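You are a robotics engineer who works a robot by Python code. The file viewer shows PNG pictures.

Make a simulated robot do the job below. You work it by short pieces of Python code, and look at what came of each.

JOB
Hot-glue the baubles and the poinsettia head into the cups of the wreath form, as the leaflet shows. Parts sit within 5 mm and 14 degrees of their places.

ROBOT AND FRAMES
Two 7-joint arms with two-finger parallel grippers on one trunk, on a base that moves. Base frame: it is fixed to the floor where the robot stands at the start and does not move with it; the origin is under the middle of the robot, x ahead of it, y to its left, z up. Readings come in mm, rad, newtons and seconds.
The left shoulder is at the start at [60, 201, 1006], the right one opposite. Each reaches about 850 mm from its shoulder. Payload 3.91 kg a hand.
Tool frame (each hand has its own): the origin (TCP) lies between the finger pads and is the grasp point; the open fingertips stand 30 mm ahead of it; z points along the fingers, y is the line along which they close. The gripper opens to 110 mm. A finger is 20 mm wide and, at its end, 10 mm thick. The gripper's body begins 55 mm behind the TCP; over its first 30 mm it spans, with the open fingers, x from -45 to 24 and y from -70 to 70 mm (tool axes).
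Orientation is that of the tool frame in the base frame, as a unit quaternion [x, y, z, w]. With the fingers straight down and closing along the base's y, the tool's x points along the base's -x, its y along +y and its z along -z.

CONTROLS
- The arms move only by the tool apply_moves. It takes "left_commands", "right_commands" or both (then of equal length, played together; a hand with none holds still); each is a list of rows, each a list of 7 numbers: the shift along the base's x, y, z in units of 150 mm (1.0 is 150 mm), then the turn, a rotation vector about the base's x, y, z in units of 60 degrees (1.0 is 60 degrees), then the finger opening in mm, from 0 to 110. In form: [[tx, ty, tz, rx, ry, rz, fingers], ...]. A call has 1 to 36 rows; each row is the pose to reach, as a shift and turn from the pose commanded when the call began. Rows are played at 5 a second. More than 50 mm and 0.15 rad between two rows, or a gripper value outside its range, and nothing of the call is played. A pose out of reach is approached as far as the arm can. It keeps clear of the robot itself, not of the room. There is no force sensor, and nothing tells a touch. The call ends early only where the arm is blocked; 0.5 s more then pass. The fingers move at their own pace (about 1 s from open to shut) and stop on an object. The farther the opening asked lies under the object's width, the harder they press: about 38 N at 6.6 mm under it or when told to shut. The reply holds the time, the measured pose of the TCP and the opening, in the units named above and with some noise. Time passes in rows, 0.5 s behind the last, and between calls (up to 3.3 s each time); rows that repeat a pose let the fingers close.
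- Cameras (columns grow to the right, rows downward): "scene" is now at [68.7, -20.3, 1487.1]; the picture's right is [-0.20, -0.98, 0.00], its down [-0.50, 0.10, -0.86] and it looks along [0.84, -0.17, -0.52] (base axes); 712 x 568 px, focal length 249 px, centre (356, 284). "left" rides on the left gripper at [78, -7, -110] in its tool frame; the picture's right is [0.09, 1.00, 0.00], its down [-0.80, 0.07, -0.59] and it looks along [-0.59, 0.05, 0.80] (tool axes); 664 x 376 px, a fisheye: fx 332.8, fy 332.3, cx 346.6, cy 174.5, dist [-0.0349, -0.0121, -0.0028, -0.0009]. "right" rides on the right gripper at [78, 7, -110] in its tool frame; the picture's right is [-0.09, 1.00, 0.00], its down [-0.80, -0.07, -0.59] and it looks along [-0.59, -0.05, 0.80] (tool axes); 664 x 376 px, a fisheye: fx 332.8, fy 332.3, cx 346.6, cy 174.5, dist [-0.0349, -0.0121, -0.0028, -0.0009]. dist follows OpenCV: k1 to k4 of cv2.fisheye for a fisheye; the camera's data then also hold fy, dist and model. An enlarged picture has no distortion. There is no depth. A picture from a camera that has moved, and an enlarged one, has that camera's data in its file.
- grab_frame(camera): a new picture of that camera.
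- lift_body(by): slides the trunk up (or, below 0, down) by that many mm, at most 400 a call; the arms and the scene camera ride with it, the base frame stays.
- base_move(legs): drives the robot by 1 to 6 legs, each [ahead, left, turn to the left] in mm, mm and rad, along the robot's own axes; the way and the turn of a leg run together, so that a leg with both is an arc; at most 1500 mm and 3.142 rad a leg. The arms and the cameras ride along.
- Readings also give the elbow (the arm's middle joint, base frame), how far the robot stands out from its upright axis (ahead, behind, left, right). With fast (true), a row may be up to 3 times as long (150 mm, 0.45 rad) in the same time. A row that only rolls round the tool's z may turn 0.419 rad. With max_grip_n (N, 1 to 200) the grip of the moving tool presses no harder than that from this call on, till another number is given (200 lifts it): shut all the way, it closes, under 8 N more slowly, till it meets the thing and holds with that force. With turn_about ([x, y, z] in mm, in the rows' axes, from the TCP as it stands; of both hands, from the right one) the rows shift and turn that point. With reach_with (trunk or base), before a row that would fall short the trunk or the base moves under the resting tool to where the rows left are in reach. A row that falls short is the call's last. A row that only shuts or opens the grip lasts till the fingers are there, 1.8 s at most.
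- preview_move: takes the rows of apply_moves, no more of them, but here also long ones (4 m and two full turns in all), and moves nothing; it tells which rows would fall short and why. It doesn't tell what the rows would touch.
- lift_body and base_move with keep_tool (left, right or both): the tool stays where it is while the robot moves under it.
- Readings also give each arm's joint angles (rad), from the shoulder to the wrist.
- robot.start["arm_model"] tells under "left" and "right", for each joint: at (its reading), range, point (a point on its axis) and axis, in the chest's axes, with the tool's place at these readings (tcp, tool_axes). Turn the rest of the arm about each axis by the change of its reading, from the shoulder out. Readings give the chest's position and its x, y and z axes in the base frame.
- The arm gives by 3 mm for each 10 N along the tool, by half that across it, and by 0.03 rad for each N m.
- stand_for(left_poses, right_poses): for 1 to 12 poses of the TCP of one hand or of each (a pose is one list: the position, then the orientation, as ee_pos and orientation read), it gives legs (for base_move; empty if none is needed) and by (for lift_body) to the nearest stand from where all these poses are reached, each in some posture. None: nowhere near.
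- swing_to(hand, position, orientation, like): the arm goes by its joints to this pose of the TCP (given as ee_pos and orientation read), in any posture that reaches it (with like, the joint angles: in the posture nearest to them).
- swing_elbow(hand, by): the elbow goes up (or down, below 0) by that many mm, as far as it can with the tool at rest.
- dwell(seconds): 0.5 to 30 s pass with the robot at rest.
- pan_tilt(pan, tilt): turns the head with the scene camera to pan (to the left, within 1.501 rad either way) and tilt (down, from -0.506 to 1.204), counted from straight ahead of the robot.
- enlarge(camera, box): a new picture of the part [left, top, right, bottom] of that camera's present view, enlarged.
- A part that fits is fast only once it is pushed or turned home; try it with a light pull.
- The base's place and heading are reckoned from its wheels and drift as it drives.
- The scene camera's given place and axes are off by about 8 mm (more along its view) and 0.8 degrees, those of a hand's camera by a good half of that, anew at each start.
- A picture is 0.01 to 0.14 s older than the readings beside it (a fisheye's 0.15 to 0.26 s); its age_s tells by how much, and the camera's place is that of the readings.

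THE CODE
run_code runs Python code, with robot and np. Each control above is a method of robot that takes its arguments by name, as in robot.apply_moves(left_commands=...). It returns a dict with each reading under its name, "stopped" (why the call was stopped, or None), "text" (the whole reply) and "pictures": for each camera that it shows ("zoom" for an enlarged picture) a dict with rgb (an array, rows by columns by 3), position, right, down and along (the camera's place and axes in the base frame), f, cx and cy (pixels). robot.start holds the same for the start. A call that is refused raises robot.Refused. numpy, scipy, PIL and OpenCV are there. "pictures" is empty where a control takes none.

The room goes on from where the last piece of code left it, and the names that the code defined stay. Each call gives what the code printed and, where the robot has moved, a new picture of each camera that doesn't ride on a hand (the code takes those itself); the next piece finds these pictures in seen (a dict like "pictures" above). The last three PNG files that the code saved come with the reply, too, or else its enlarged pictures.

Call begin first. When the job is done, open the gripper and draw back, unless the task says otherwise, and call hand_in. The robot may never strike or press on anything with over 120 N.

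Request:
begin()

```text
The code runs in /workdir/runs/start0.
time_s: 0.0
left_ee_pos: [479.4, 213.4, 1092.8]
left_orientation: [0.0, 1.0, 0.0, 0.0]
left_grip_width: 110.1
left_joint angles: [-0.211, 0.351, 0.0, 1.339, -0.342, 1.529, 0.239]
left_elbow: [172.4, 285.2, 1309.0]
right_ee_pos: [267.8, -393.3, 1155.4]
right_orientation: [0.0, 1.0, 0.0, -0.001]
right_grip_width: 109.7
right_joint angles: [0.405, -0.267, 0.087, 1.599, -0.311, 1.689, -0.375]
right_elbow: [-20.3, -279.4, 1324.5]
trunk travel left (down, up): [-450.0, 140.0]
robot x, y, heading: [-3.9, -0.3, 0.001]
stands out: [523.0, 287.0, 355.0, 464.0]
chest position: [0.9, -0.4, 1006.3]
chest axes: [[1.0, 0.0, -0.0011], [0.0, 1.0, 0.0003], [0.0011, -0.0003, 1.0]]
head pan, tilt: [-0.202, 0.539]
at 0 s; pictures: scene
```

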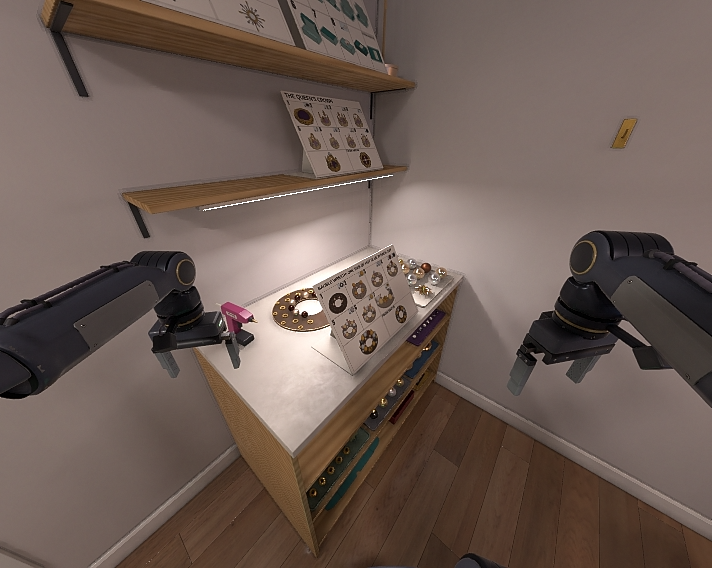

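```python
import json
print({k:v for k,v in robot.start.items() if k not in('pictures','text')})
from PIL import Image
def save(p,name):
    Image.fromarray(p['rgb']).save(name)
r=robot.enlarge(camera='scene',box=[305,235,425,380]); save(r['pictures']['zoom'],'a.png')
r=robot.enlarge(camera='scene',box=[200,260,350,370]); save(r['pictures']['zoom'],'b.png')
r=robot.enlarge(camera='scene',box=[380,235,480,335]); save(r['pictures']['zoom'],'c.png')
```

```text
{'stopped': None, 'time_s': 0.0, 'left_ee_pos': [479.4, 213.4, 1092.8], 'left_orientation': [0.0, 1.0, 0.0, 0.0], 'left_grip_width': 110.1, 'left_joint angles': [-0.211, 0.351, 0.0, 1.339, -0.342, 1.529, 0.239], 'left_elbow': [172.4, 285.2, 1309.0], 'right_ee_pos': [267.8, -393.3, 1155.4], 'right_orientation': [0.0, 1.0, 0.0, -0.001], 'right_grip_width': 109.7, 'right_joint angles': [0.405, -0.267, 0.087, 1.599, -0.311, 1.689, -0.375], 'right_elbow': [-20.3, -279.4, 1324.5], 'trunk travel left (down, up)': [-450.0, 140.0], 'robot x, y, heading': [-3.9, -0.3, 0.001], 'stands out': [523.0, 287.0, 355.0, 464.0], 'chest position': [0.9, -0.4, 1006.3], 'chest axes': [[1.0, 0.0, -0.0011], [0.0, 1.0, 0.0003], [0.0011, -0.0003, 1.0]], 'head pan, tilt': [-0.202, 0.539], 'arm_model': {'left': {'at': [-0.21101, 0.35151, -0.00035, 1.33937, -0.34208, 1.52943, 0.23859], 'range': [[-2.25147, 2.25147], [-1.46608, 2.05949], [-2.56563, 2.56563], [0.03491, 2.6529], [-2.86234, 2.86234], [-2.00713, 2.00713], [-3.00197, 3.00197]], 'point': [[59.0, 146.5, -150.9], [58.8, 201.7, 0.2], [92.9, 227.5, 92.2], [172.3, 287.7, 306.8], [269.2, 264.1, 302.8], [475.2, 214.0, 294.3], [475.3, 214.0, 224.3]], 'axis': [[-0.0011, 0.3432, 0.9393], [0.2099, 0.9184, -0.3353], [-0.3357, -0.2544, -0.907], [0.2095, 0.9186, -0.3352], [-0.9709, 0.2361, 0.0402],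 [0.2363, 0.9717, 0.0], [-0.0011, 0.0002, 1.0]], 'slides': [False, False, False, False, False, False, False], 'tcp': [475.5, 214.0, 89.3], 'tool_axes': [[-1.0, 0.0, -0.0011], [0.0, 1.0, -0.0002], [0.0011, -0.0002, -1.0]]}, 'right': {'at': [0.40561, -0.26669, 0.08779, 1.5989, -0.31067, 1.68861, -0.37507], 'range': [[-2.25147, 2.25147], [-1.46608, 2.05949], [-2.56563, 2.56563], [0.03491, 2.6529], [-2.86234, 2.86234], [-2.00713, 2.00713], [-3.00197, 3.00197]], 'point': [[59.0, -146.0, -150.9], [58.8, -201.1, 0.3], [34.2, -224.7, 95.8], [-23.4, -279.8, 318.6], [68.9, -316.2, 330.5], [264.9, -393.4, 355.7], [265.0, -393.4, 285.7]], 'axis': [[0.0011, 0.3426, -0.9395], [0.3943, 0.8632, 0.3153], [-0.2432, -0.2328, 0.9416], [0.3151, 0.8992, 0.3037], [0.9239, -0.3639, 0.1188], [0.3664, 0.9304, 0.0001], [0.0012, -0.0003, -1.0]], 'slides': [False, False, False, False, False, False, False], 'tcp': [265.1, -393.4, 150.7], 'tool_axes': [[-1.0, 0.0001, -0.0012], [0.0001, 1.0, -0.0003], [0.0012, -0.0003, -1.0]]}}}
at 0 s; pictures: a.png, b.png, c.png
```

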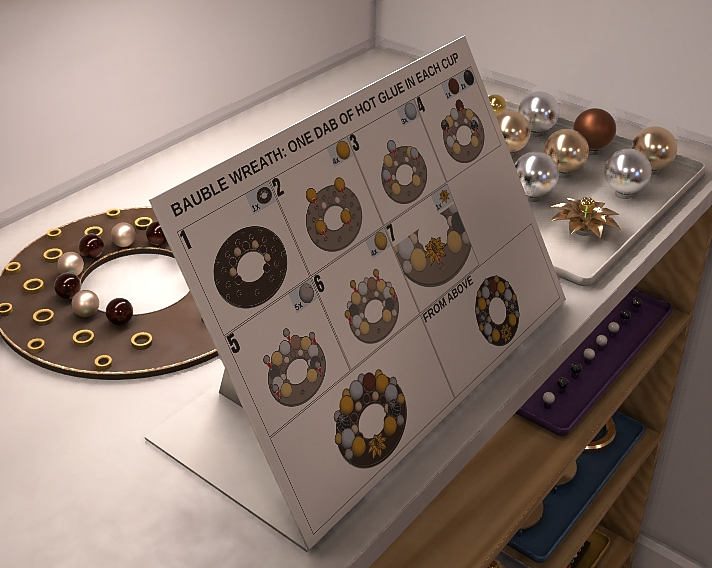

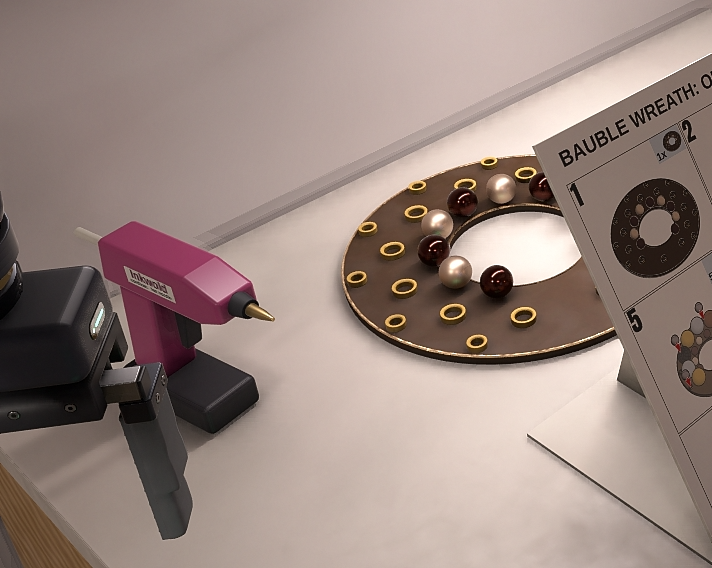

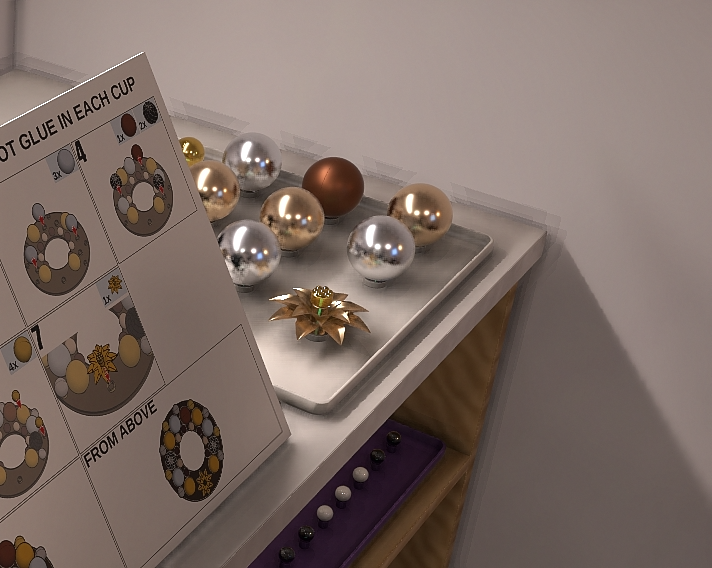

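```python
import cv2
from scipy.spatial.transform import Rotation as Rot
def ray(p,u,v):
    if p.get('model') or p.get('dist') is not None:
        K=np.array([[p['f'],0,p['cx']],[0,p.get('fy',p['f']),p['cy']],[0,0,1.]])
        x,y=cv2.fisheye.undistortPoints(np.array([[[u,v]]],float),K,np.array(p['dist'],float))[0,0]
    else:
        x=(u-p['cx'])/p['f'];y=(v-p['cy'])/p['f']
    d=np.array(p['right'])*x+np.array(p['down'])*y+np.array(p['along'])
    return np.array(p['position'],float),d/np.linalg.norm(d)
def onz(p,u,v,z):
    o,d=ray(p,u,v); return o+d*(z-o[2])/d[2]
p=robot.start['pictures']['scene']
print({k:v for k,v in p.items() if k!='rgb'})
f=onz(p,317,556,0);print(f)
for z in (700,750,800,850,900):
    print(z,[onz(p,*q,z).round() for q in [(294,455),(464,274),(371,246),(195,345)]])
print('wall', [onz(p,*q,0).round() for q in [(436,383),(712,548),(240,455),(95,565)]])
r=robot.grab_frame(camera='left');save(r['pictures']['left'],'a.png');print({k:v for k,v in r['pictures']['left'].items() if k!='rgb'})
r=robot.grab_frame(camera='right');save(r['pictures']['right'],'b.png')
```

```text
{'position': array([  68.7,  -20.3, 1487.1]), 'right': array([-0.2018, -0.9794,  0.    ]), 'down': array([-0.5046,  0.104 , -0.857 ]), 'along': array([ 0.8394, -0.1729, -0.5152]), 'f': 249.2, 'cx': 356.0, 'cy': 284.0, 'age_s': 0.089}
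[396.9697405   75.95403116   0.        ]
700 [array([456.,  81., 700.]), array([ 1333., -1005.,   700.]), array([1920., -527.,  700.]), array([987., 507., 700.])]
750 [array([432.,  75., 750.]), array([1252., -942.,  750.]), array([1802., -495.,  750.]), array([929., 473., 750.])]
800 [array([407.,  68., 800.]), array([1172., -880.,  800.]), array([1684., -463.,  800.]), array([871., 440., 800.])]
850 [array([382.,  62., 850.]), array([1092., -817.,  850.]), array([1567., -431.,  850.]), array([812., 406., 850.])]
900 [array([358.,  55., 900.]), array([1012., -755.,  900.]), array([1449., -399.,  900.]), array([754., 373., 900.])]
wall [array([1067., -795.,    0.]), array([   86., -1548.,     0.]), array([860., 457.,   0.]), array([552., 953.,   0.])]
{'position': array([ 401.1,  206.9, 1204.5]), 'right': array([-0.0891,  0.996 ,  0.0016]), 'down': array([0.8016, 0.0707, 0.5937]), 'along': array([ 0.5912,  0.0541, -0.8047]), 'f': 332.8, 'cx': 346.6, 'cy': 174.5, 'fy': 332.3, 'dist': array([-0.0349, -0.0121, -0.0028, -0.0009]), 'model': 'fisheye', 'age_s': 0.23}
at 0 s; pictures: a.png, b.png
```

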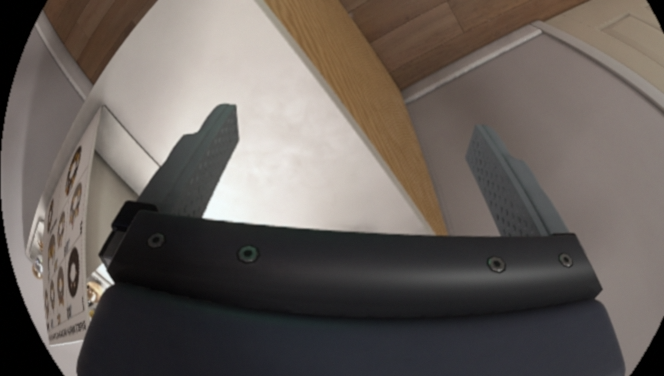

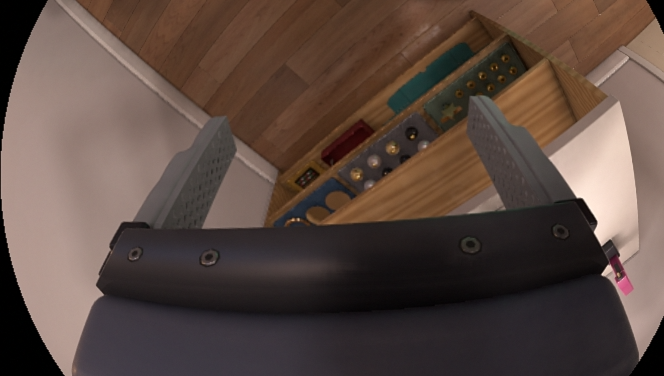

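```python
r=robot.pan_tilt(pan=-1.4,tilt=0.7); print(r['text']); 
s1=robot.grab_frame(camera='scene')['pictures']['scene']; save(s1,'a.png')
r=robot.pan_tilt(pan=1.2,tilt=0.7)
s2=robot.grab_frame(camera='scene')['pictures']['scene']; save(s2,'b.png')
r=robot.pan_tilt(pan=-0.1,tilt=1.1)
```

```text
time_s: 1.8
left_ee_pos: [479.6, 213.3, 1093.1]
left_orientation: [0.0, 1.0, 0.0, 0.0]
left_grip_width: 110.1
left_joint angles: [-0.211, 0.353, 0.0, 1.337, -0.342, 1.532, 0.239]
left_elbow: [172.4, 285.2, 1309.0]
right_ee_pos: [268.1, -393.5, 1155.8]
right_orientation: [0.0, 1.0, 0.0, -0.001]
right_grip_width: 109.7
right_joint angles: [0.405, -0.265, 0.089, 1.597, -0.311, 1.691, -0.375]
right_elbow: [-25.3, -280.3, 1325.4]
trunk travel left (down, up): [-450.0, 140.0]
robot x, y, heading: [-3.9, -0.3, 0.001]
stands out: [524.0, 287.0, 355.0, 464.0]
chest position: [0.8, -0.4, 1006.3]
chest axes: [[1.0, 0.0, -0.0011], [0.0, 1.0, 0.0003], [0.0011, -0.0003, 1.0]]
head pan, tilt: [-1.398, 0.7]
at 6 s; pictures: scene, a.png, b.png
```

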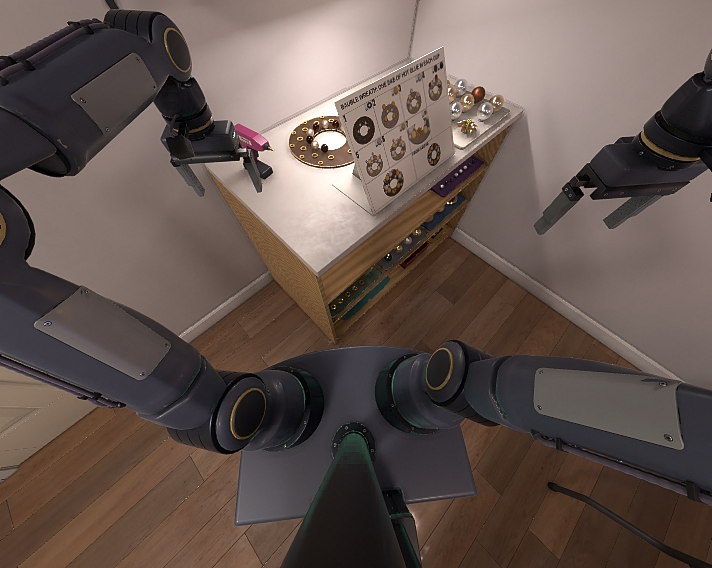

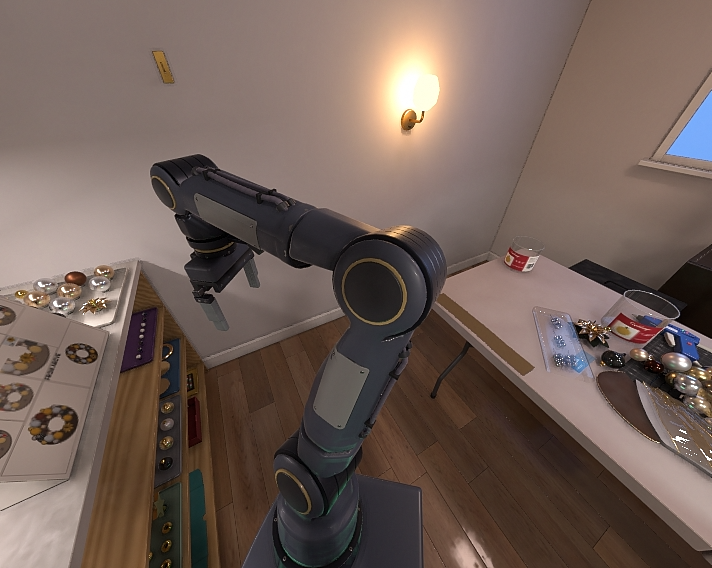

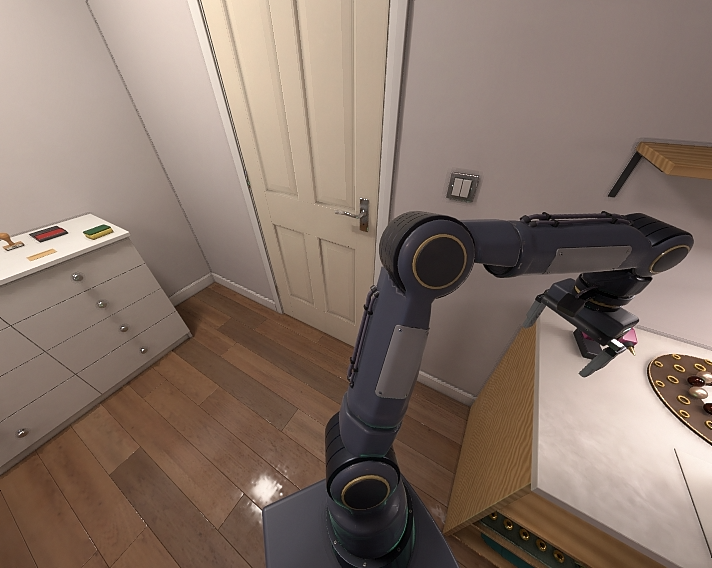

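```python
s3=seen['scene']
def tri(obs):
    A=np.zeros((3,3));b=np.zeros(3)
    for p,u,v in obs:
        o,d=ray(p,u,v);M=np.eye(3)-np.outer(d,d);A+=M;b+=M@o
    X=np.linalg.solve(A,b)
    return X,[round(float(np.linalg.norm(np.cross(X-ray(p,u,v)[0],ray(p,u,v)[1]))),1) for p,u,v in obs]
print('other table', [onz(s1,*q,750).round() for q in [(425,305),(500,255),(712,560)]], onz(s1,432,397,0))
print('corner floor',onz(s3,333,343,0),onz(s2,444,532,0))
print('right wall',onz(s1,205,368,0),onz(s1,340,316,0),onz(s3,455,238,0),onz(s3,650,370,0))
for z in (800,830,850):
  print(z,[onz(s3,*q,z).round() for q in [(319,276),(524,108),(410,60),(206,166)]],[onz(s1,*q,z).round() for q in [(138,260),(75,560)]],[onz(s2,*q,z).round() for q in [(531,488),(537,322),(700,560)]])
```

```text
other table [array([-167., -852.,  750.]), array([ -566., -1295.,   750.]), array([-691., -234.,  750.])] [-339.80831023 -859.65291893    0.        ]
corner floor [397.64406153  90.99333064   0.        ] [394.92161803  72.23494459   0.        ]
right wall [1111.56171453 -800.17897525    0.        ] [  342.88290722 -1399.2627256      0.        ] [1061.30352181 -819.27891839    0.        ] [   75.71343454 -1638.25481979     0.        ]
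800 [array([398.,  66., 800.]), array([1166., -875.,  800.]), array([1653., -454.,  800.]), array([916., 476., 800.])] [array([1165., -871.,  800.]), array([491., -27., 800.])] [array([396.,  68., 800.]), array([814., 401., 800.]), array([ 592., -118.,  800.])]
830 [array([381.,  62., 830.]), array([1113., -834.,  830.]), array([1577., -433.,  830.]), array([875., 453., 830.])] [array([1112., -836.,  830.]), array([468., -30., 830.])] [array([378.,  69., 830.]), array([778., 387., 830.]), array([ 565., -109.,  830.])]
850 [array([370.,  60., 850.]), array([1078., -807.,  850.]), array([1527., -419.,  850.]), array([847., 438., 850.])] [array([1077., -813.,  850.]), array([453., -32., 850.])] [array([367.,  70., 850.]), array([754., 377., 850.]), array([ 548., -103.,  850.])]
at 6 s; pictures: none, as the robot has not moved
```

```python
ST={}
def upd(r):
    for k,v in r.items():
        if k not in ('pictures','text'): ST[k]=v
    if r.get('stopped'): print('STOPPED:',r['stopped'])
    return r
upd(r)
GR={'left':110.,'right':110.}
def pos(h): return np.array(ST[h+'_ee_pos'],float)
def rot(h): return Rot.from_quat(ST[h+'_orientation'])
def mkrows(h,wps,step=35.,astep=0.12,hold=0):
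    # wps: list of (pos,rot,grip) ; None keeps
    p0,R0=pos(h),rot(h); p,R,g=p0,R0,GR[h]; rows=[]
    for w in wps:
        q=p if w[0] is None else np.array(w[0],float); S=R if w[1] is None else w[1]; g2=g if (len(w)<3 or w[2] is None) else w[2]
        st=w[3] if len(w)>3 else step
        dv=(S*R.inv()).as_rotvec()
        n=max(1,int(np.ceil(max(np.linalg.norm(q-p)/st,np.linalg.norm(dv)/astep)-1e-6)))
        for i in range(1,n+1):
            t=i/n; pp=p+(q-p)*t; RR=Rot.from_rotvec(dv*t)*R
            rows.append(list((pp-p0)/150)+list((RR*R0.inv()).as_rotvec()/(np.pi/3))+[float(g2)])
        p,R,g=q,S,g2
    rows+= [rows[-1]]*hold
    return rows,g
def show(h):
    print(h,'t',ST['time_s'],'pos',pos(h).round(1),'q',np.round(ST[h+'_orientation'],3),'grip',ST[h+'_grip_width'],'elbow',ST[h+'_elbow'],'j',ST[h+'_joint angles'])
def mv(h,wps,step=35.,astep=0.12,hold=0,quiet=False,**kw):
    rows,g=mkrows(h,wps,step,astep,hold)
    assert len(rows)<=36,len(rows)
    r=upd(robot.apply_moves(**{h+'_commands':rows},**kw)); GR[h]=g
    if not quiet: show(h)
    return r
def grab(c,name=None):
    r=robot.grab_frame(camera=c); upd(r); p=r['pictures'][c]
    if name: save(p,name)
    return p
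def zoom(c,box,name=None):
    r=robot.enlarge(camera=c,box=[int(round(x)) for x in box]); p=r['pictures']['zoom']
    if name: save(p,name)
    return p
r=mv('left',[((270,370,1155),None)])
print(r['text'])
r=upd(robot.base_move(legs=[[-100,-82,0],[0,0,0.686]])); print(r['text'])
r=upd(robot.pan_tilt(pan=-0.6,tilt=0.7))
```

```text
left t 8.5 pos [ 266.9  371.6 1154.8] q [ 0.     1.    -0.001  0.   ] grip 110.1 elbow [-32.9, 317.5, 1309.2] j [-0.051, -0.29, -0.157, 1.637, -0.398, 1.738, -0.176]
time_s: 8.5
left_ee_pos: [266.9, 371.6, 1154.8]
left_orientation: [0.0, 1.0, -0.001, 0.0]
left_grip_width: 110.1
left_joint angles: [-0.051, -0.29, -0.157, 1.637, -0.398, 1.738, -0.176]
left_elbow: [-32.9, 317.5, 1309.2]
right_ee_pos: [267.3, -394.5, 1155.3]
right_orientation: [0.0, 1.0, 0.0, -0.001]
right_grip_width: 109.7
right_joint angles: [0.407, -0.265, 0.087, 1.597, -0.311, 1.689, -0.375]
right_elbow: [-23.3, -279.6, 1323.0]
left joints allow a turn about the tool's z of: [3.142, -4.363]
trunk travel left (down, up): [-450.0, 140.0]
robot x, y, heading: [-3.9, -0.3, 0.001]
stands out: [316.0, 287.0, 441.0, 464.0]
chest position: [0.0, 0.2, 1006.2]
chest axes: [[1.0, -0.0001, -0.0003], [0.0001, 1.0, 0.0], [0.0003, 0.0, 1.0]]
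head pan, tilt: [-0.099, 1.101]
time_s: 11.5
left_ee_pos: [-123.4, 374.7, 1153.8]
left_orientation: [-0.331, 0.943, 0.0, 0.0]
left_grip_width: 110.1
left_joint angles: [-0.052, -0.29, -0.155, 1.639, -0.398, 1.74, -0.176]
left_elbow: [-323.3, 140.8, 1309.6]
right_ee_pos: [355.6, -222.4, 1156.0]
right_orientation: [-0.333, 0.943, 0.0, -0.002]
right_grip_width: 109.7
right_joint angles: [0.407, -0.265, 0.087, 1.597, -0.312, 1.689, -0.375]
right_elbow: [59.3, -313.5, 1325.4]
trunk travel left (down, up): [-450.0, 140.0]
robot x, y, heading: [-104.8, -83.1, 0.672]
stands out: [316.0, 287.0, 441.0, 464.0]
chest position: [-98.0, -81.9, 1006.5]
chest axes: [[0.7792, 0.6268, -0.0004], [-0.6268, 0.7792, -0.0001], [0.0003, 0.0003, 1.0]]
head pan, tilt: [-0.099, 1.101]
at 13 s; pictures: scene
```

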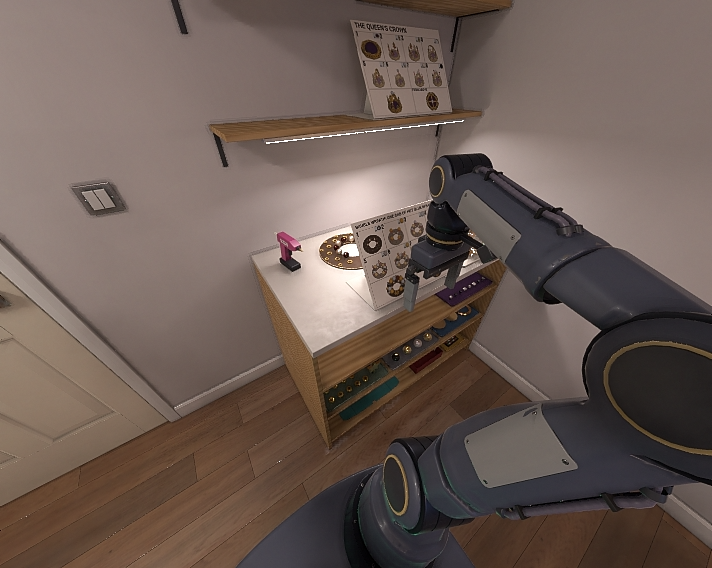

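```python
s4=seen['scene']
r=upd(robot.base_move(legs=[[0,-720,0.012]])); print(r['text'])
r=upd(robot.pan_tilt(pan=0,tilt=0.7))
```

```text
time_s: 16.6
left_ee_pos: [326.2, -185.6, 1155.8]
left_orientation: [-0.345, 0.939, 0.0, -0.001]
left_grip_width: 110.1
left_joint angles: [-0.052, -0.288, -0.155, 1.639, -0.4, 1.74, -0.175]
left_elbow: [129.3, -421.0, 1308.8]
right_ee_pos: [821.0, -770.5, 1154.3]
right_orientation: [-0.345, 0.939, 0.001, -0.001]
right_grip_width: 109.7
right_joint angles: [0.407, -0.265, 0.087, 1.597, -0.311, 1.689, -0.377]
right_elbow: [529.1, -869.8, 1320.7]
trunk travel left (down, up): [-450.0, 140.0]
robot x, y, heading: [360.4, -641.1, 0.708]
stands out: [316.0, 287.0, 439.0, 466.0]
chest position: [363.7, -641.5, 1005.5]
chest axes: [[0.7629, 0.6465, -0.0004], [-0.6465, 0.7629, 0.0015], [0.0013, -0.0009, 1.0]]
head pan, tilt: [-0.6, 0.698]
at 18 s; pictures: scene
```

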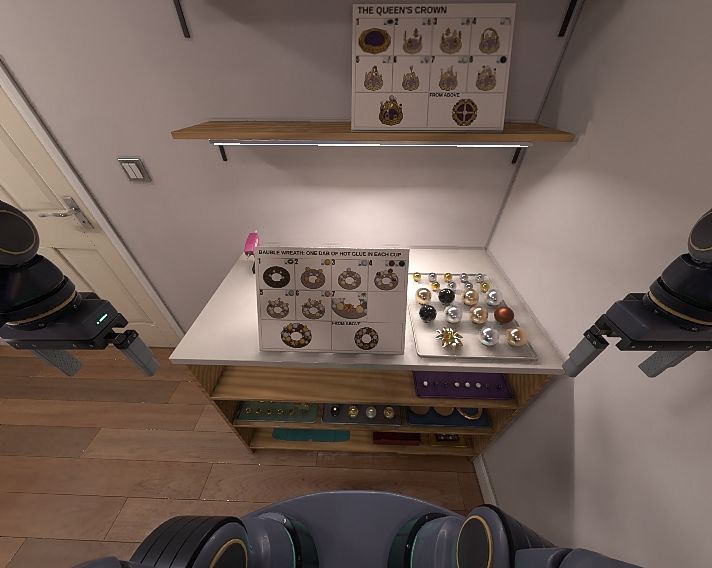

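```python
s5=seen['scene']
z1=zoom('scene',[250,242,415,360],'a.png')
z2=zoom('scene',[405,262,545,368],'b.png')
print(z1['rgb'].shape,{k:v for k,v in z1.items() if k!='rgb'})
```

```text
(568, 712, 3) {'position': array([ 409.6, -598.9, 1471.9]), 'right': array([ 0.6472, -0.7623,  0.    ]), 'down': array([-0.4903, -0.4163, -0.7657]), 'along': array([ 0.5837,  0.4956, -0.6432]), 'f': 1075.4, 'cx': 457.4, 'cy': 210.6, 'age_s': 0.108}
at 18 s; pictures: a.png, b.png
```

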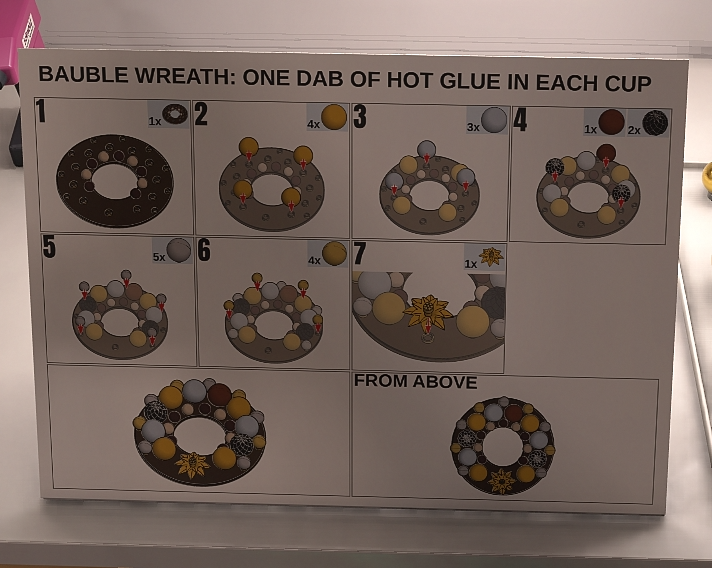

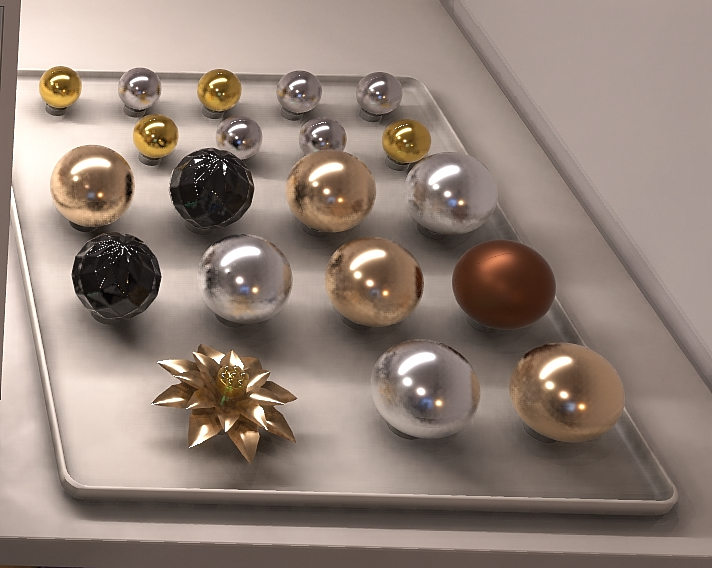

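```python
print('leaflet base',onz(s5,259,351,800),onz(s5,404,354,800),'table',onz(s5,169,360,800),onz(s5,566,372,800),onz(s5,488,248,800))
print('leaflet top',tri([(s5,255,247),(s3,334,99)]),tri([(s5,409,249),(s3,444,47)]))
print('shelf',tri([(s5,171,132),(s4,210,127)]),tri([(s5,577,135),(s4,480,112)]))
print('corner',tri([(s5,169,360),(s4,313,353),(s3,319,276)]))
r=upd(robot.lift_body(by=-230))
r=upd(robot.base_move(legs=[[70,30,-0.02]]))
r=upd(robot.pan_tilt(pan=0,tilt=0.55));print(r['text'])
```

```text
leaflet base [567.83474092 -60.47609435 800.        ] [ 856.31764723 -417.41373841  800.        ] table [370.1395914  122.00945622 800.        ] [1112.6550567  -814.97170705  800.        ] [1667.8369905  -407.19865009  800.        ]
leaflet top (array([ 673.34245176,  -20.6649032 , 1120.90762059]), [2.3, 2.3]) (array([ 925.46498213, -343.38290019, 1117.73578705]), [3.9, 3.9])
shelf (array([ 697.77475865,  341.85449392, 1356.85619371]), [10.9, 10.9]) (array([1387.60253166, -552.98707251, 1344.15726433]), [2.8, 2.8])
corner (array([373.17796649,  60.00170586, 858.87914229]), [0.9, 7.0, 7.0])
time_s: 23.5
left_ee_pos: [368.0, -118.7, 926.3]
left_orientation: [-0.335, 0.942, 0.0, 0.0]
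left_grip_width: 110.1
left_joint angles: [-0.049, -0.29, -0.155, 1.642, -0.398, 1.738, -0.176]
left_elbow: [168.0, -351.6, 1080.5]
right_ee_pos: [850.5, -711.4, 925.7]
right_orientation: [-0.334, 0.943, -0.001, -0.001]
right_grip_width: 109.7
right_joint angles: [0.412, -0.271, 0.089, 1.604, -0.309, 1.688, -0.379]
right_elbow: [554.2, -804.0, 1096.1]
trunk travel left (down, up): [-221.0, 369.0]
robot x, y, heading: [396.4, -571.2, 0.685]
stands out: [314.0, 287.0, 441.0, 464.0]
chest position: [396.4, -573.9, 776.8]
chest axes: [[0.7755, 0.6314, -0.0004], [-0.6314, 0.7755, 0.0], [0.0003, 0.0003, 1.0]]
head pan, tilt: [0.002, 0.548]
at 23 s; pictures: scene
```

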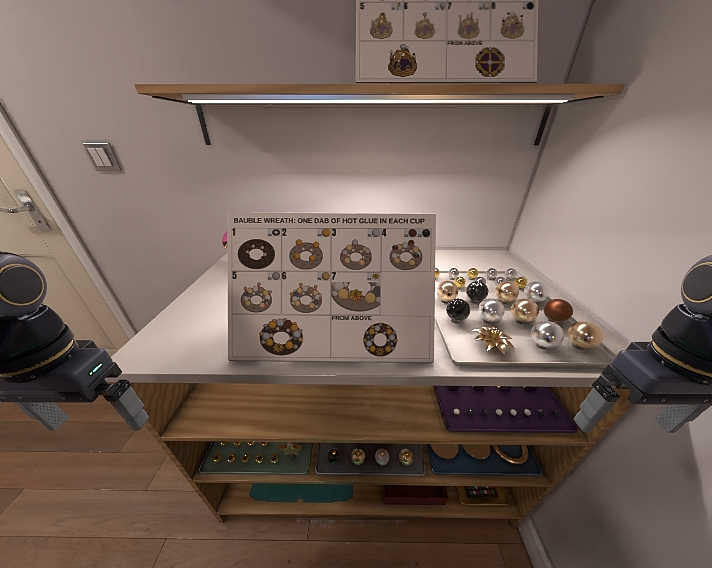

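```python
s6=seen['scene']
def big(p,name,box=None,s=2):
    im=Image.fromarray(p['rgb'])
    if box: im=im.crop(box)
    im=im.resize((int(im.width*s),int(im.height*s)),Image.LANCZOS); im.save(name)
z1=zoom('scene',[228,226,334,316]);big(z1,'a.png',s=1.8)
z2=zoom('scene',[328,226,434,316]);big(z2,'b.png',s=1.8)
z3=zoom('scene',[345,312,415,362]);big(z3,'c.png',s=1.8)
print(z1['f'],z3['f'])
print('table',[tri(o) for o in [[(s6,510,249),(s5,488,248)],[(s6,229,361),(s5,259,351)],[(s6,433,362),(s5,404,354)],[(s6,228,211),(s5,255,247)],[(s6,436,213),(s5,409,249)],[(s6,135,85),(s5,171,132)],[(s6,624,85),(s5,577,135)]]])
```

```text
1572.9 2534.9
table [(array([1576.50275016, -421.45505037,  848.65638298]), [0.4, 0.4]), (array([ 556.47485358, -106.57251433,  857.40751551]), [2.1, 2.1]), (array([ 816.27063743, -432.65082257,  860.70982646]), [1.1, 1.1]), (array([ 666.97451927,  -34.81619387, 1127.0078423 ]), [0.7, 0.7]), (array([ 926.24139343, -342.92617204, 1121.6736612 ]), [0.3, 0.3]), (array([ 691.82695903,  322.89732746, 1348.47013683]), [0.3, 0.3]), (array([1393.35873901, -550.04076928, 1346.90978775]), [2.5, 2.5])]
at 23 s; pictures: a.png, b.png, c.png
```

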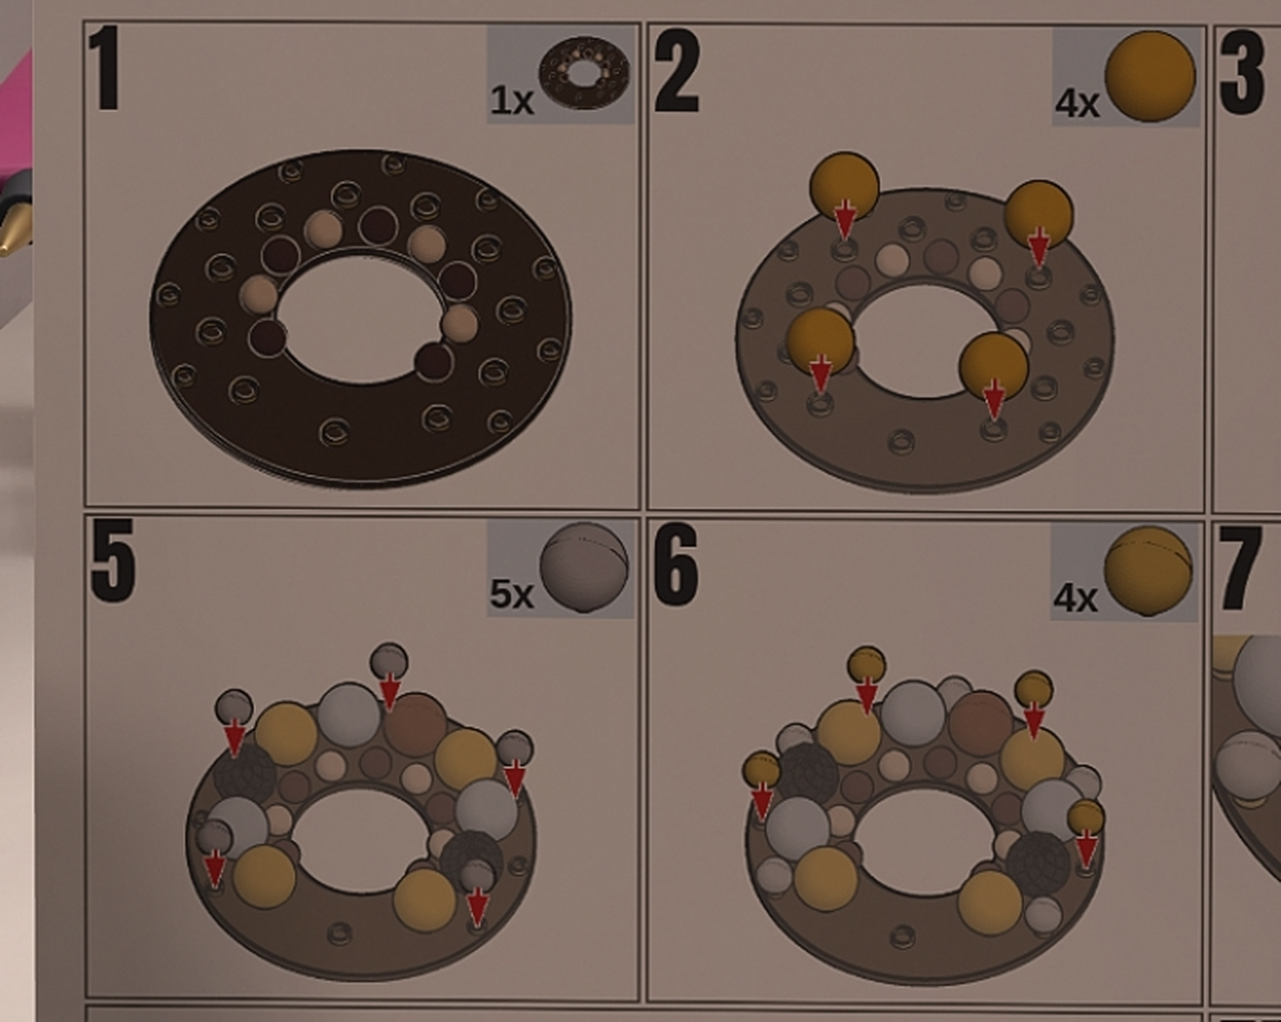

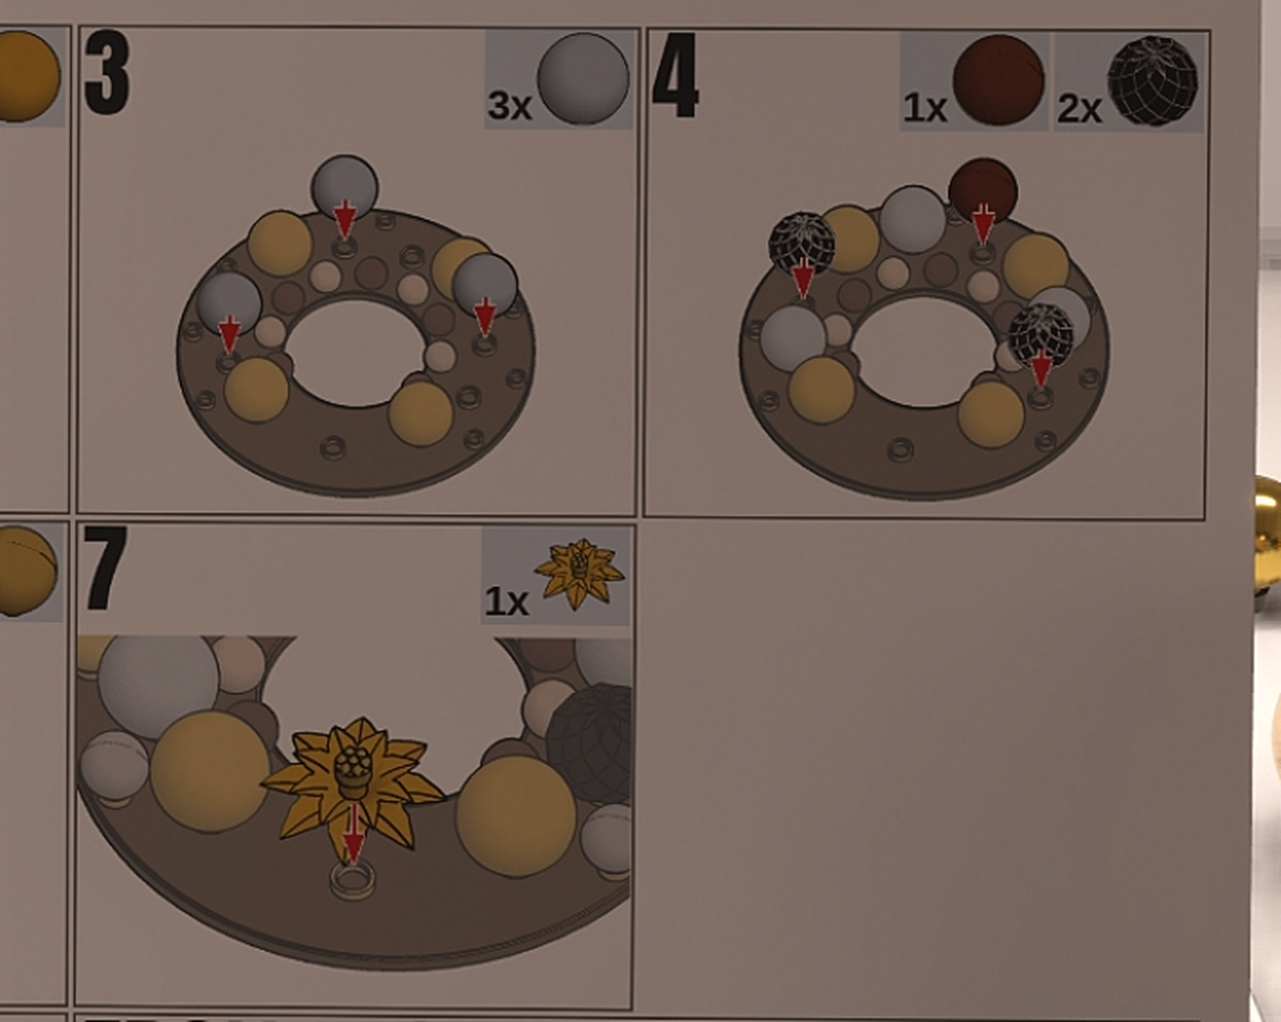

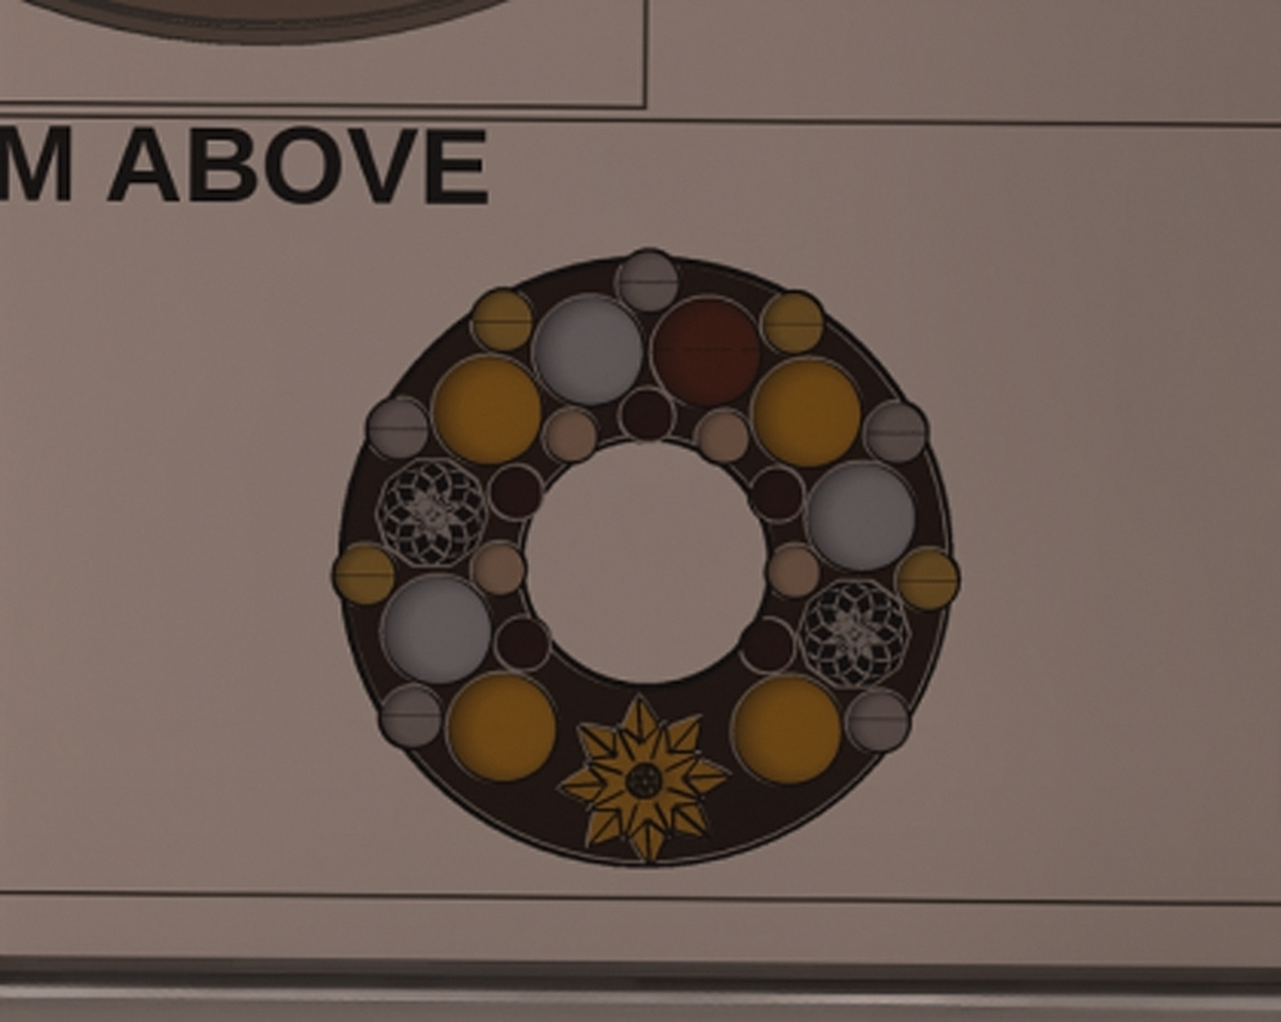

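```python
ZT=852
A=onz(s6,140,373,ZT);B=onz(s6,600,376,ZT);print(A,B,np.degrees(np.arctan2(*(B-A)[[1,0]])))
C=onz(s5,169,360,ZT);D=onz(s5,566,372,ZT);print(C,D,np.degrees(np.arctan2(*(D-C)[[1,0]])))
TH=np.radians(38.8); ea=np.array([np.cos(TH),np.sin(TH),0]); eb=np.array([-np.sin(TH),np.cos(TH),0]); O=np.array([C[0],C[1],0])
def T(P): P=np.array(P,float)-O; return np.array([P@ea,P@eb,P[2]])
def W(a,b,z): return O+a*ea+b*eb+np.array([0,0,z])
print('A,B,D',T(A),T(B),T(D))
p0=robot.start['pictures']['scene']
print('corner in p0,s3,s4',T(onz(p0,294,455,ZT)),T(onz(s3,319,276,ZT)),T(onz(s4,313,353,ZT)))
print('wreath',T(onz(p0,309,308,ZT+8)),T(onz(s3,330,140,ZT+8)),T(onz(s4,348,250,ZT+8)),'edge',T(onz(s3,289,140,ZT+8)),T(onz(s3,320,165,ZT+8)))
print('gun',T(onz(s4,290,266,ZT+10)),T(onz(p0,244,340,ZT+10)))
print('leaflet',[T(x).round() for x in [(556,-106,857),(816,-432,860),(667,-35,1127),(926,-343,1122)]],'foot',T(onz(p0,311,347,ZT)))
print('shelf',T((692,323,1348)),T((1393,-550,1347)),'back',T((1576,-421,849)))
print('tray',[T(onz(s5,*q,ZT+5)).round() for q in [(418,358),(538,360),(488,276)]])
print('robot',T((396,-571,0)))
r=upd(robot.lift_body(by=360))
r=upd(robot.pan_tilt(pan=0,tilt=0.9))
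```

```text
[434.349769    5.7096479 852.       ] [ 997.49211635 -695.61472585  852.        ] -51.236584933411244
[373.19352986  66.21649339 852.        ] [1058.24388994 -798.24938414  852.        ] -51.60475696976325
A,B,D [  9.74755896 -85.47601437 852.        ] [   9.17324432 -984.91186575  852.        ] [   -7.79186015 -1102.96624435   852.        ]
corner in p0,s3,s4 [  3.51724942  -8.85350318 852.        ] [ -7.16892576  -2.28009102 852.        ] [  8.57081747 -10.06283188 852.        ]
wreath [ 400.53623729 -403.65935511  860.        ] [ 394.59921588 -401.93651955  860.        ] [ 406.69202777 -390.43397303  860.        ] edge [ 500.49752643 -294.19165994  860.        ] [ 316.99713798 -286.52736051  860.        ]
gun [ 436.7891589  -122.17273253  862.        ] [ 431.46460524 -128.54175603  862.        ]
leaflet [array([  35., -249.,  857.]), array([  33., -666.,  860.]), array([ 166., -263., 1127.]), array([ 174., -665., 1122.])] foot [ 230.99357058 -263.05296688  852.        ]
shelf [4.09359510e+02 3.55786188e-01 1.34800000e+03] [  408.65029568 -1119.25552896  1347.        ] back [  632.10103493 -1133.38942897   849.        ]
tray [array([  22., -706.,  857.]), array([   25., -1043.,   857.]), array([  407., -1047.,   857.])]
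robot [-381.5083354 -510.8976263    0.       ]
at 30 s; pictures: scene
```

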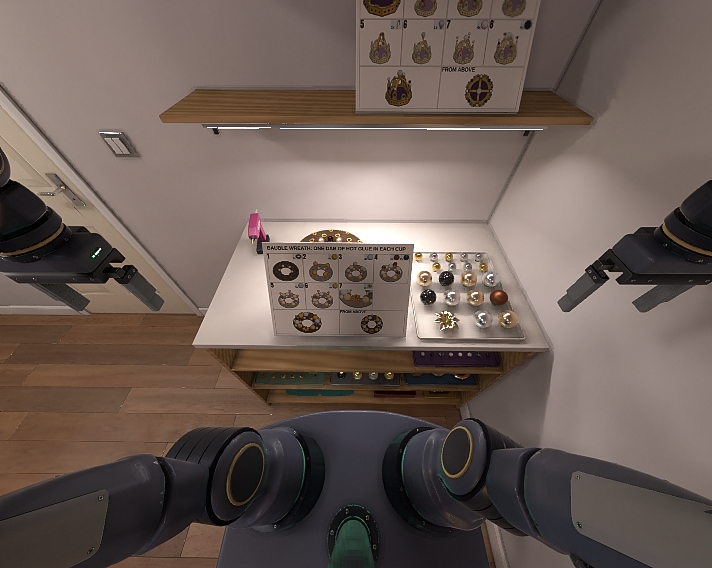

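```python
s7=seen['scene']
r=upd(robot.base_move(legs=[[0,520,-0.005]]))
r=upd(robot.pan_tilt(pan=-0.3,tilt=0.75));print(r['text'])
s8=grab('scene')
def proj(p,X):
    d=np.array(X,float)-p['position']; x,y,z=d@p['right'],d@p['down'],d@p['along']
    if p.get('dist') is not None:
        r_=np.hypot(x,y); th=np.arctan2(r_,z); k=p['dist']; td=th*(1+k[0]*th**2+k[1]*th**4+k[2]*th**6+k[3]*th**8)
        s=td/max(r_,1e-9); return np.array([p['cx']+p['f']*x*s,p['cy']+p['fy']*y*s])
    return np.array([p['cx']+p['f']*x/z,p['cy']+p['f']*y/z])
def zat(c,p,X,w,name=None):
    u,v=proj(p,X); H,Wd=p['rgb'].shape[:2]; h=w*H/Wd
    u=min(max(u,w/2),Wd-w/2); v=min(max(v,h/2),H-h/2)
    return zoom(c,[u-w/2,v-h/2,u+w/2,v+h/2],name)
zg=zat('scene',s8,W(430,-125,920),80,'a.png')
zw=zat('scene',s8,W(330,-400,900),160,'b.png')
```

```text
time_s: 34.0
left_ee_pos: [37.0, 293.7, 1286.2]
left_orientation: [-0.334, 0.943, 0.0, -0.001]
left_grip_width: 110.1
left_joint angles: [-0.051, -0.29, -0.152, 1.632, -0.398, 1.747, -0.176]
left_elbow: [-163.8, 61.2, 1437.3]
right_ee_pos: [517.0, -302.7, 1287.2]
right_orientation: [-0.333, 0.943, 0.0, -0.001]
right_grip_width: 109.7
right_joint angles: [0.41, -0.269, 0.093, 1.592, -0.311, 1.698, -0.379]
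right_elbow: [224.2, -394.3, 1450.6]
trunk travel left (down, up): [-578.0, 12.0]
robot x, y, heading: [62.6, -167.6, 0.676]
stands out: [315.0, 287.0, 441.0, 464.0]
chest position: [62.3, -163.7, 1134.5]
chest axes: [[0.7779, 0.6283, -0.0004], [-0.6283, 0.7779, 0.0], [0.0003, 0.0003, 1.0]]
head pan, tilt: [-0.3, 0.749]
at 34 s; pictures: scene, a.png, b.png
```

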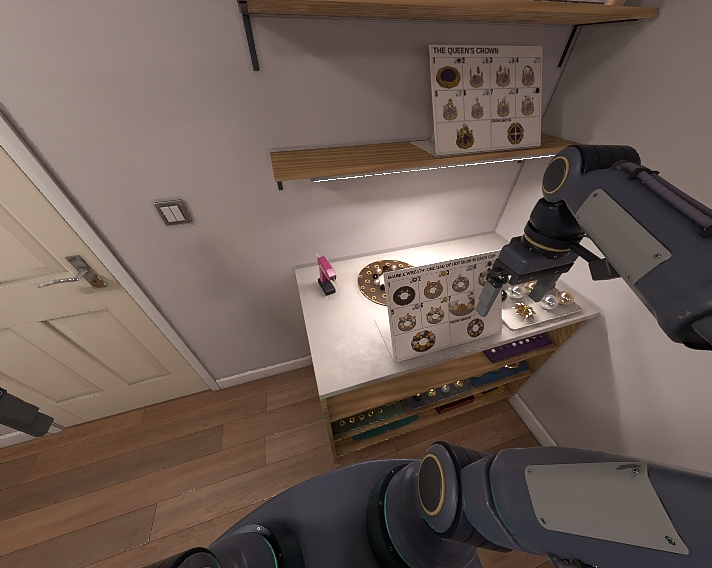

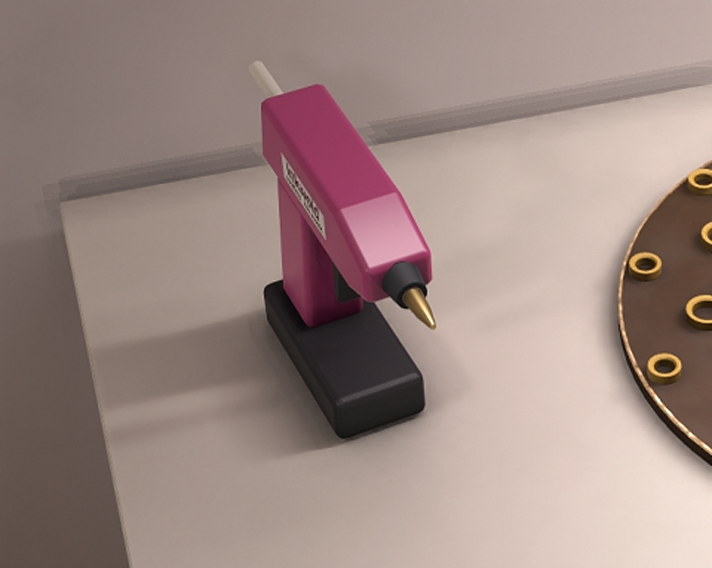

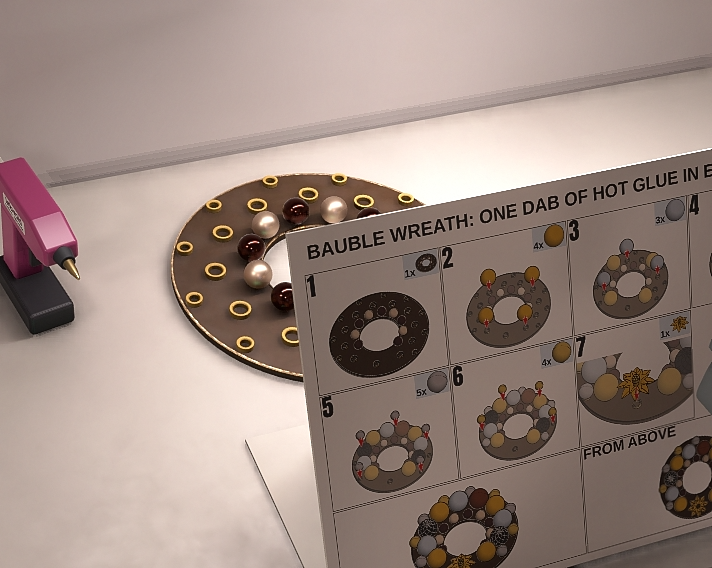

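```python
print('chest of drawers',T(onz(s2,190,337,0)),T(onz(s2,3,472,0)),'wall',T(onz(s2,280,312,0)),T(onz(s2,465,403,0)))
r=upd(robot.base_move(legs=[[0,560,0],[420,0,0]]))
r=upd(robot.lift_body(by=-250))
r=upd(robot.pan_tilt(pan=-1.2,tilt=0.5));print(r['text'])
s9=grab('scene')
zg2=zat('scene',s9,W(430,-125,920),90,'a.png')
zw2=zat('scene',s9,W(280,-400,930),170,'b.png')
```

```text
chest of drawers [ 111.67544692 1871.5238672     0.        ] [-835.7366693  1896.18820547    0.        ] wall [ 627.71149832 1475.1886808     0.        ] [619.14448127  26.54113625   0.        ]
time_s: 44.5
left_ee_pos: [-6.2, 986.6, 1036.4]
left_orientation: [-0.339, 0.941, 0.0, -0.001]
left_grip_width: 110.1
left_joint angles: [-0.047, -0.291, -0.152, 1.641, -0.398, 1.74, -0.176]
left_elbow: [-205.5, 750.7, 1188.2]
right_ee_pos: [479.4, 395.8, 1036.3]
right_orientation: [-0.338, 0.941, -0.001, -0.001]
right_grip_width: 109.7
right_joint angles: [0.41, -0.271, 0.091, 1.6, -0.309, 1.691, -0.379]
right_elbow: [186.7, 302.3, 1205.6]
trunk travel left (down, up): [-328.0, 262.0]
robot x, y, heading: [24.1, 528.2, 0.689]
stands out: [314.0, 287.0, 441.0, 464.0]
chest position: [24.5, 529.9, 886.3]
chest axes: [[0.7711, 0.6367, -0.0004], [-0.6367, 0.7711, 0.0], [0.0003, 0.0002, 1.0]]
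head pan, tilt: [-1.199, 0.499]
at 45 s; pictures: scene, a.png, b.png
```

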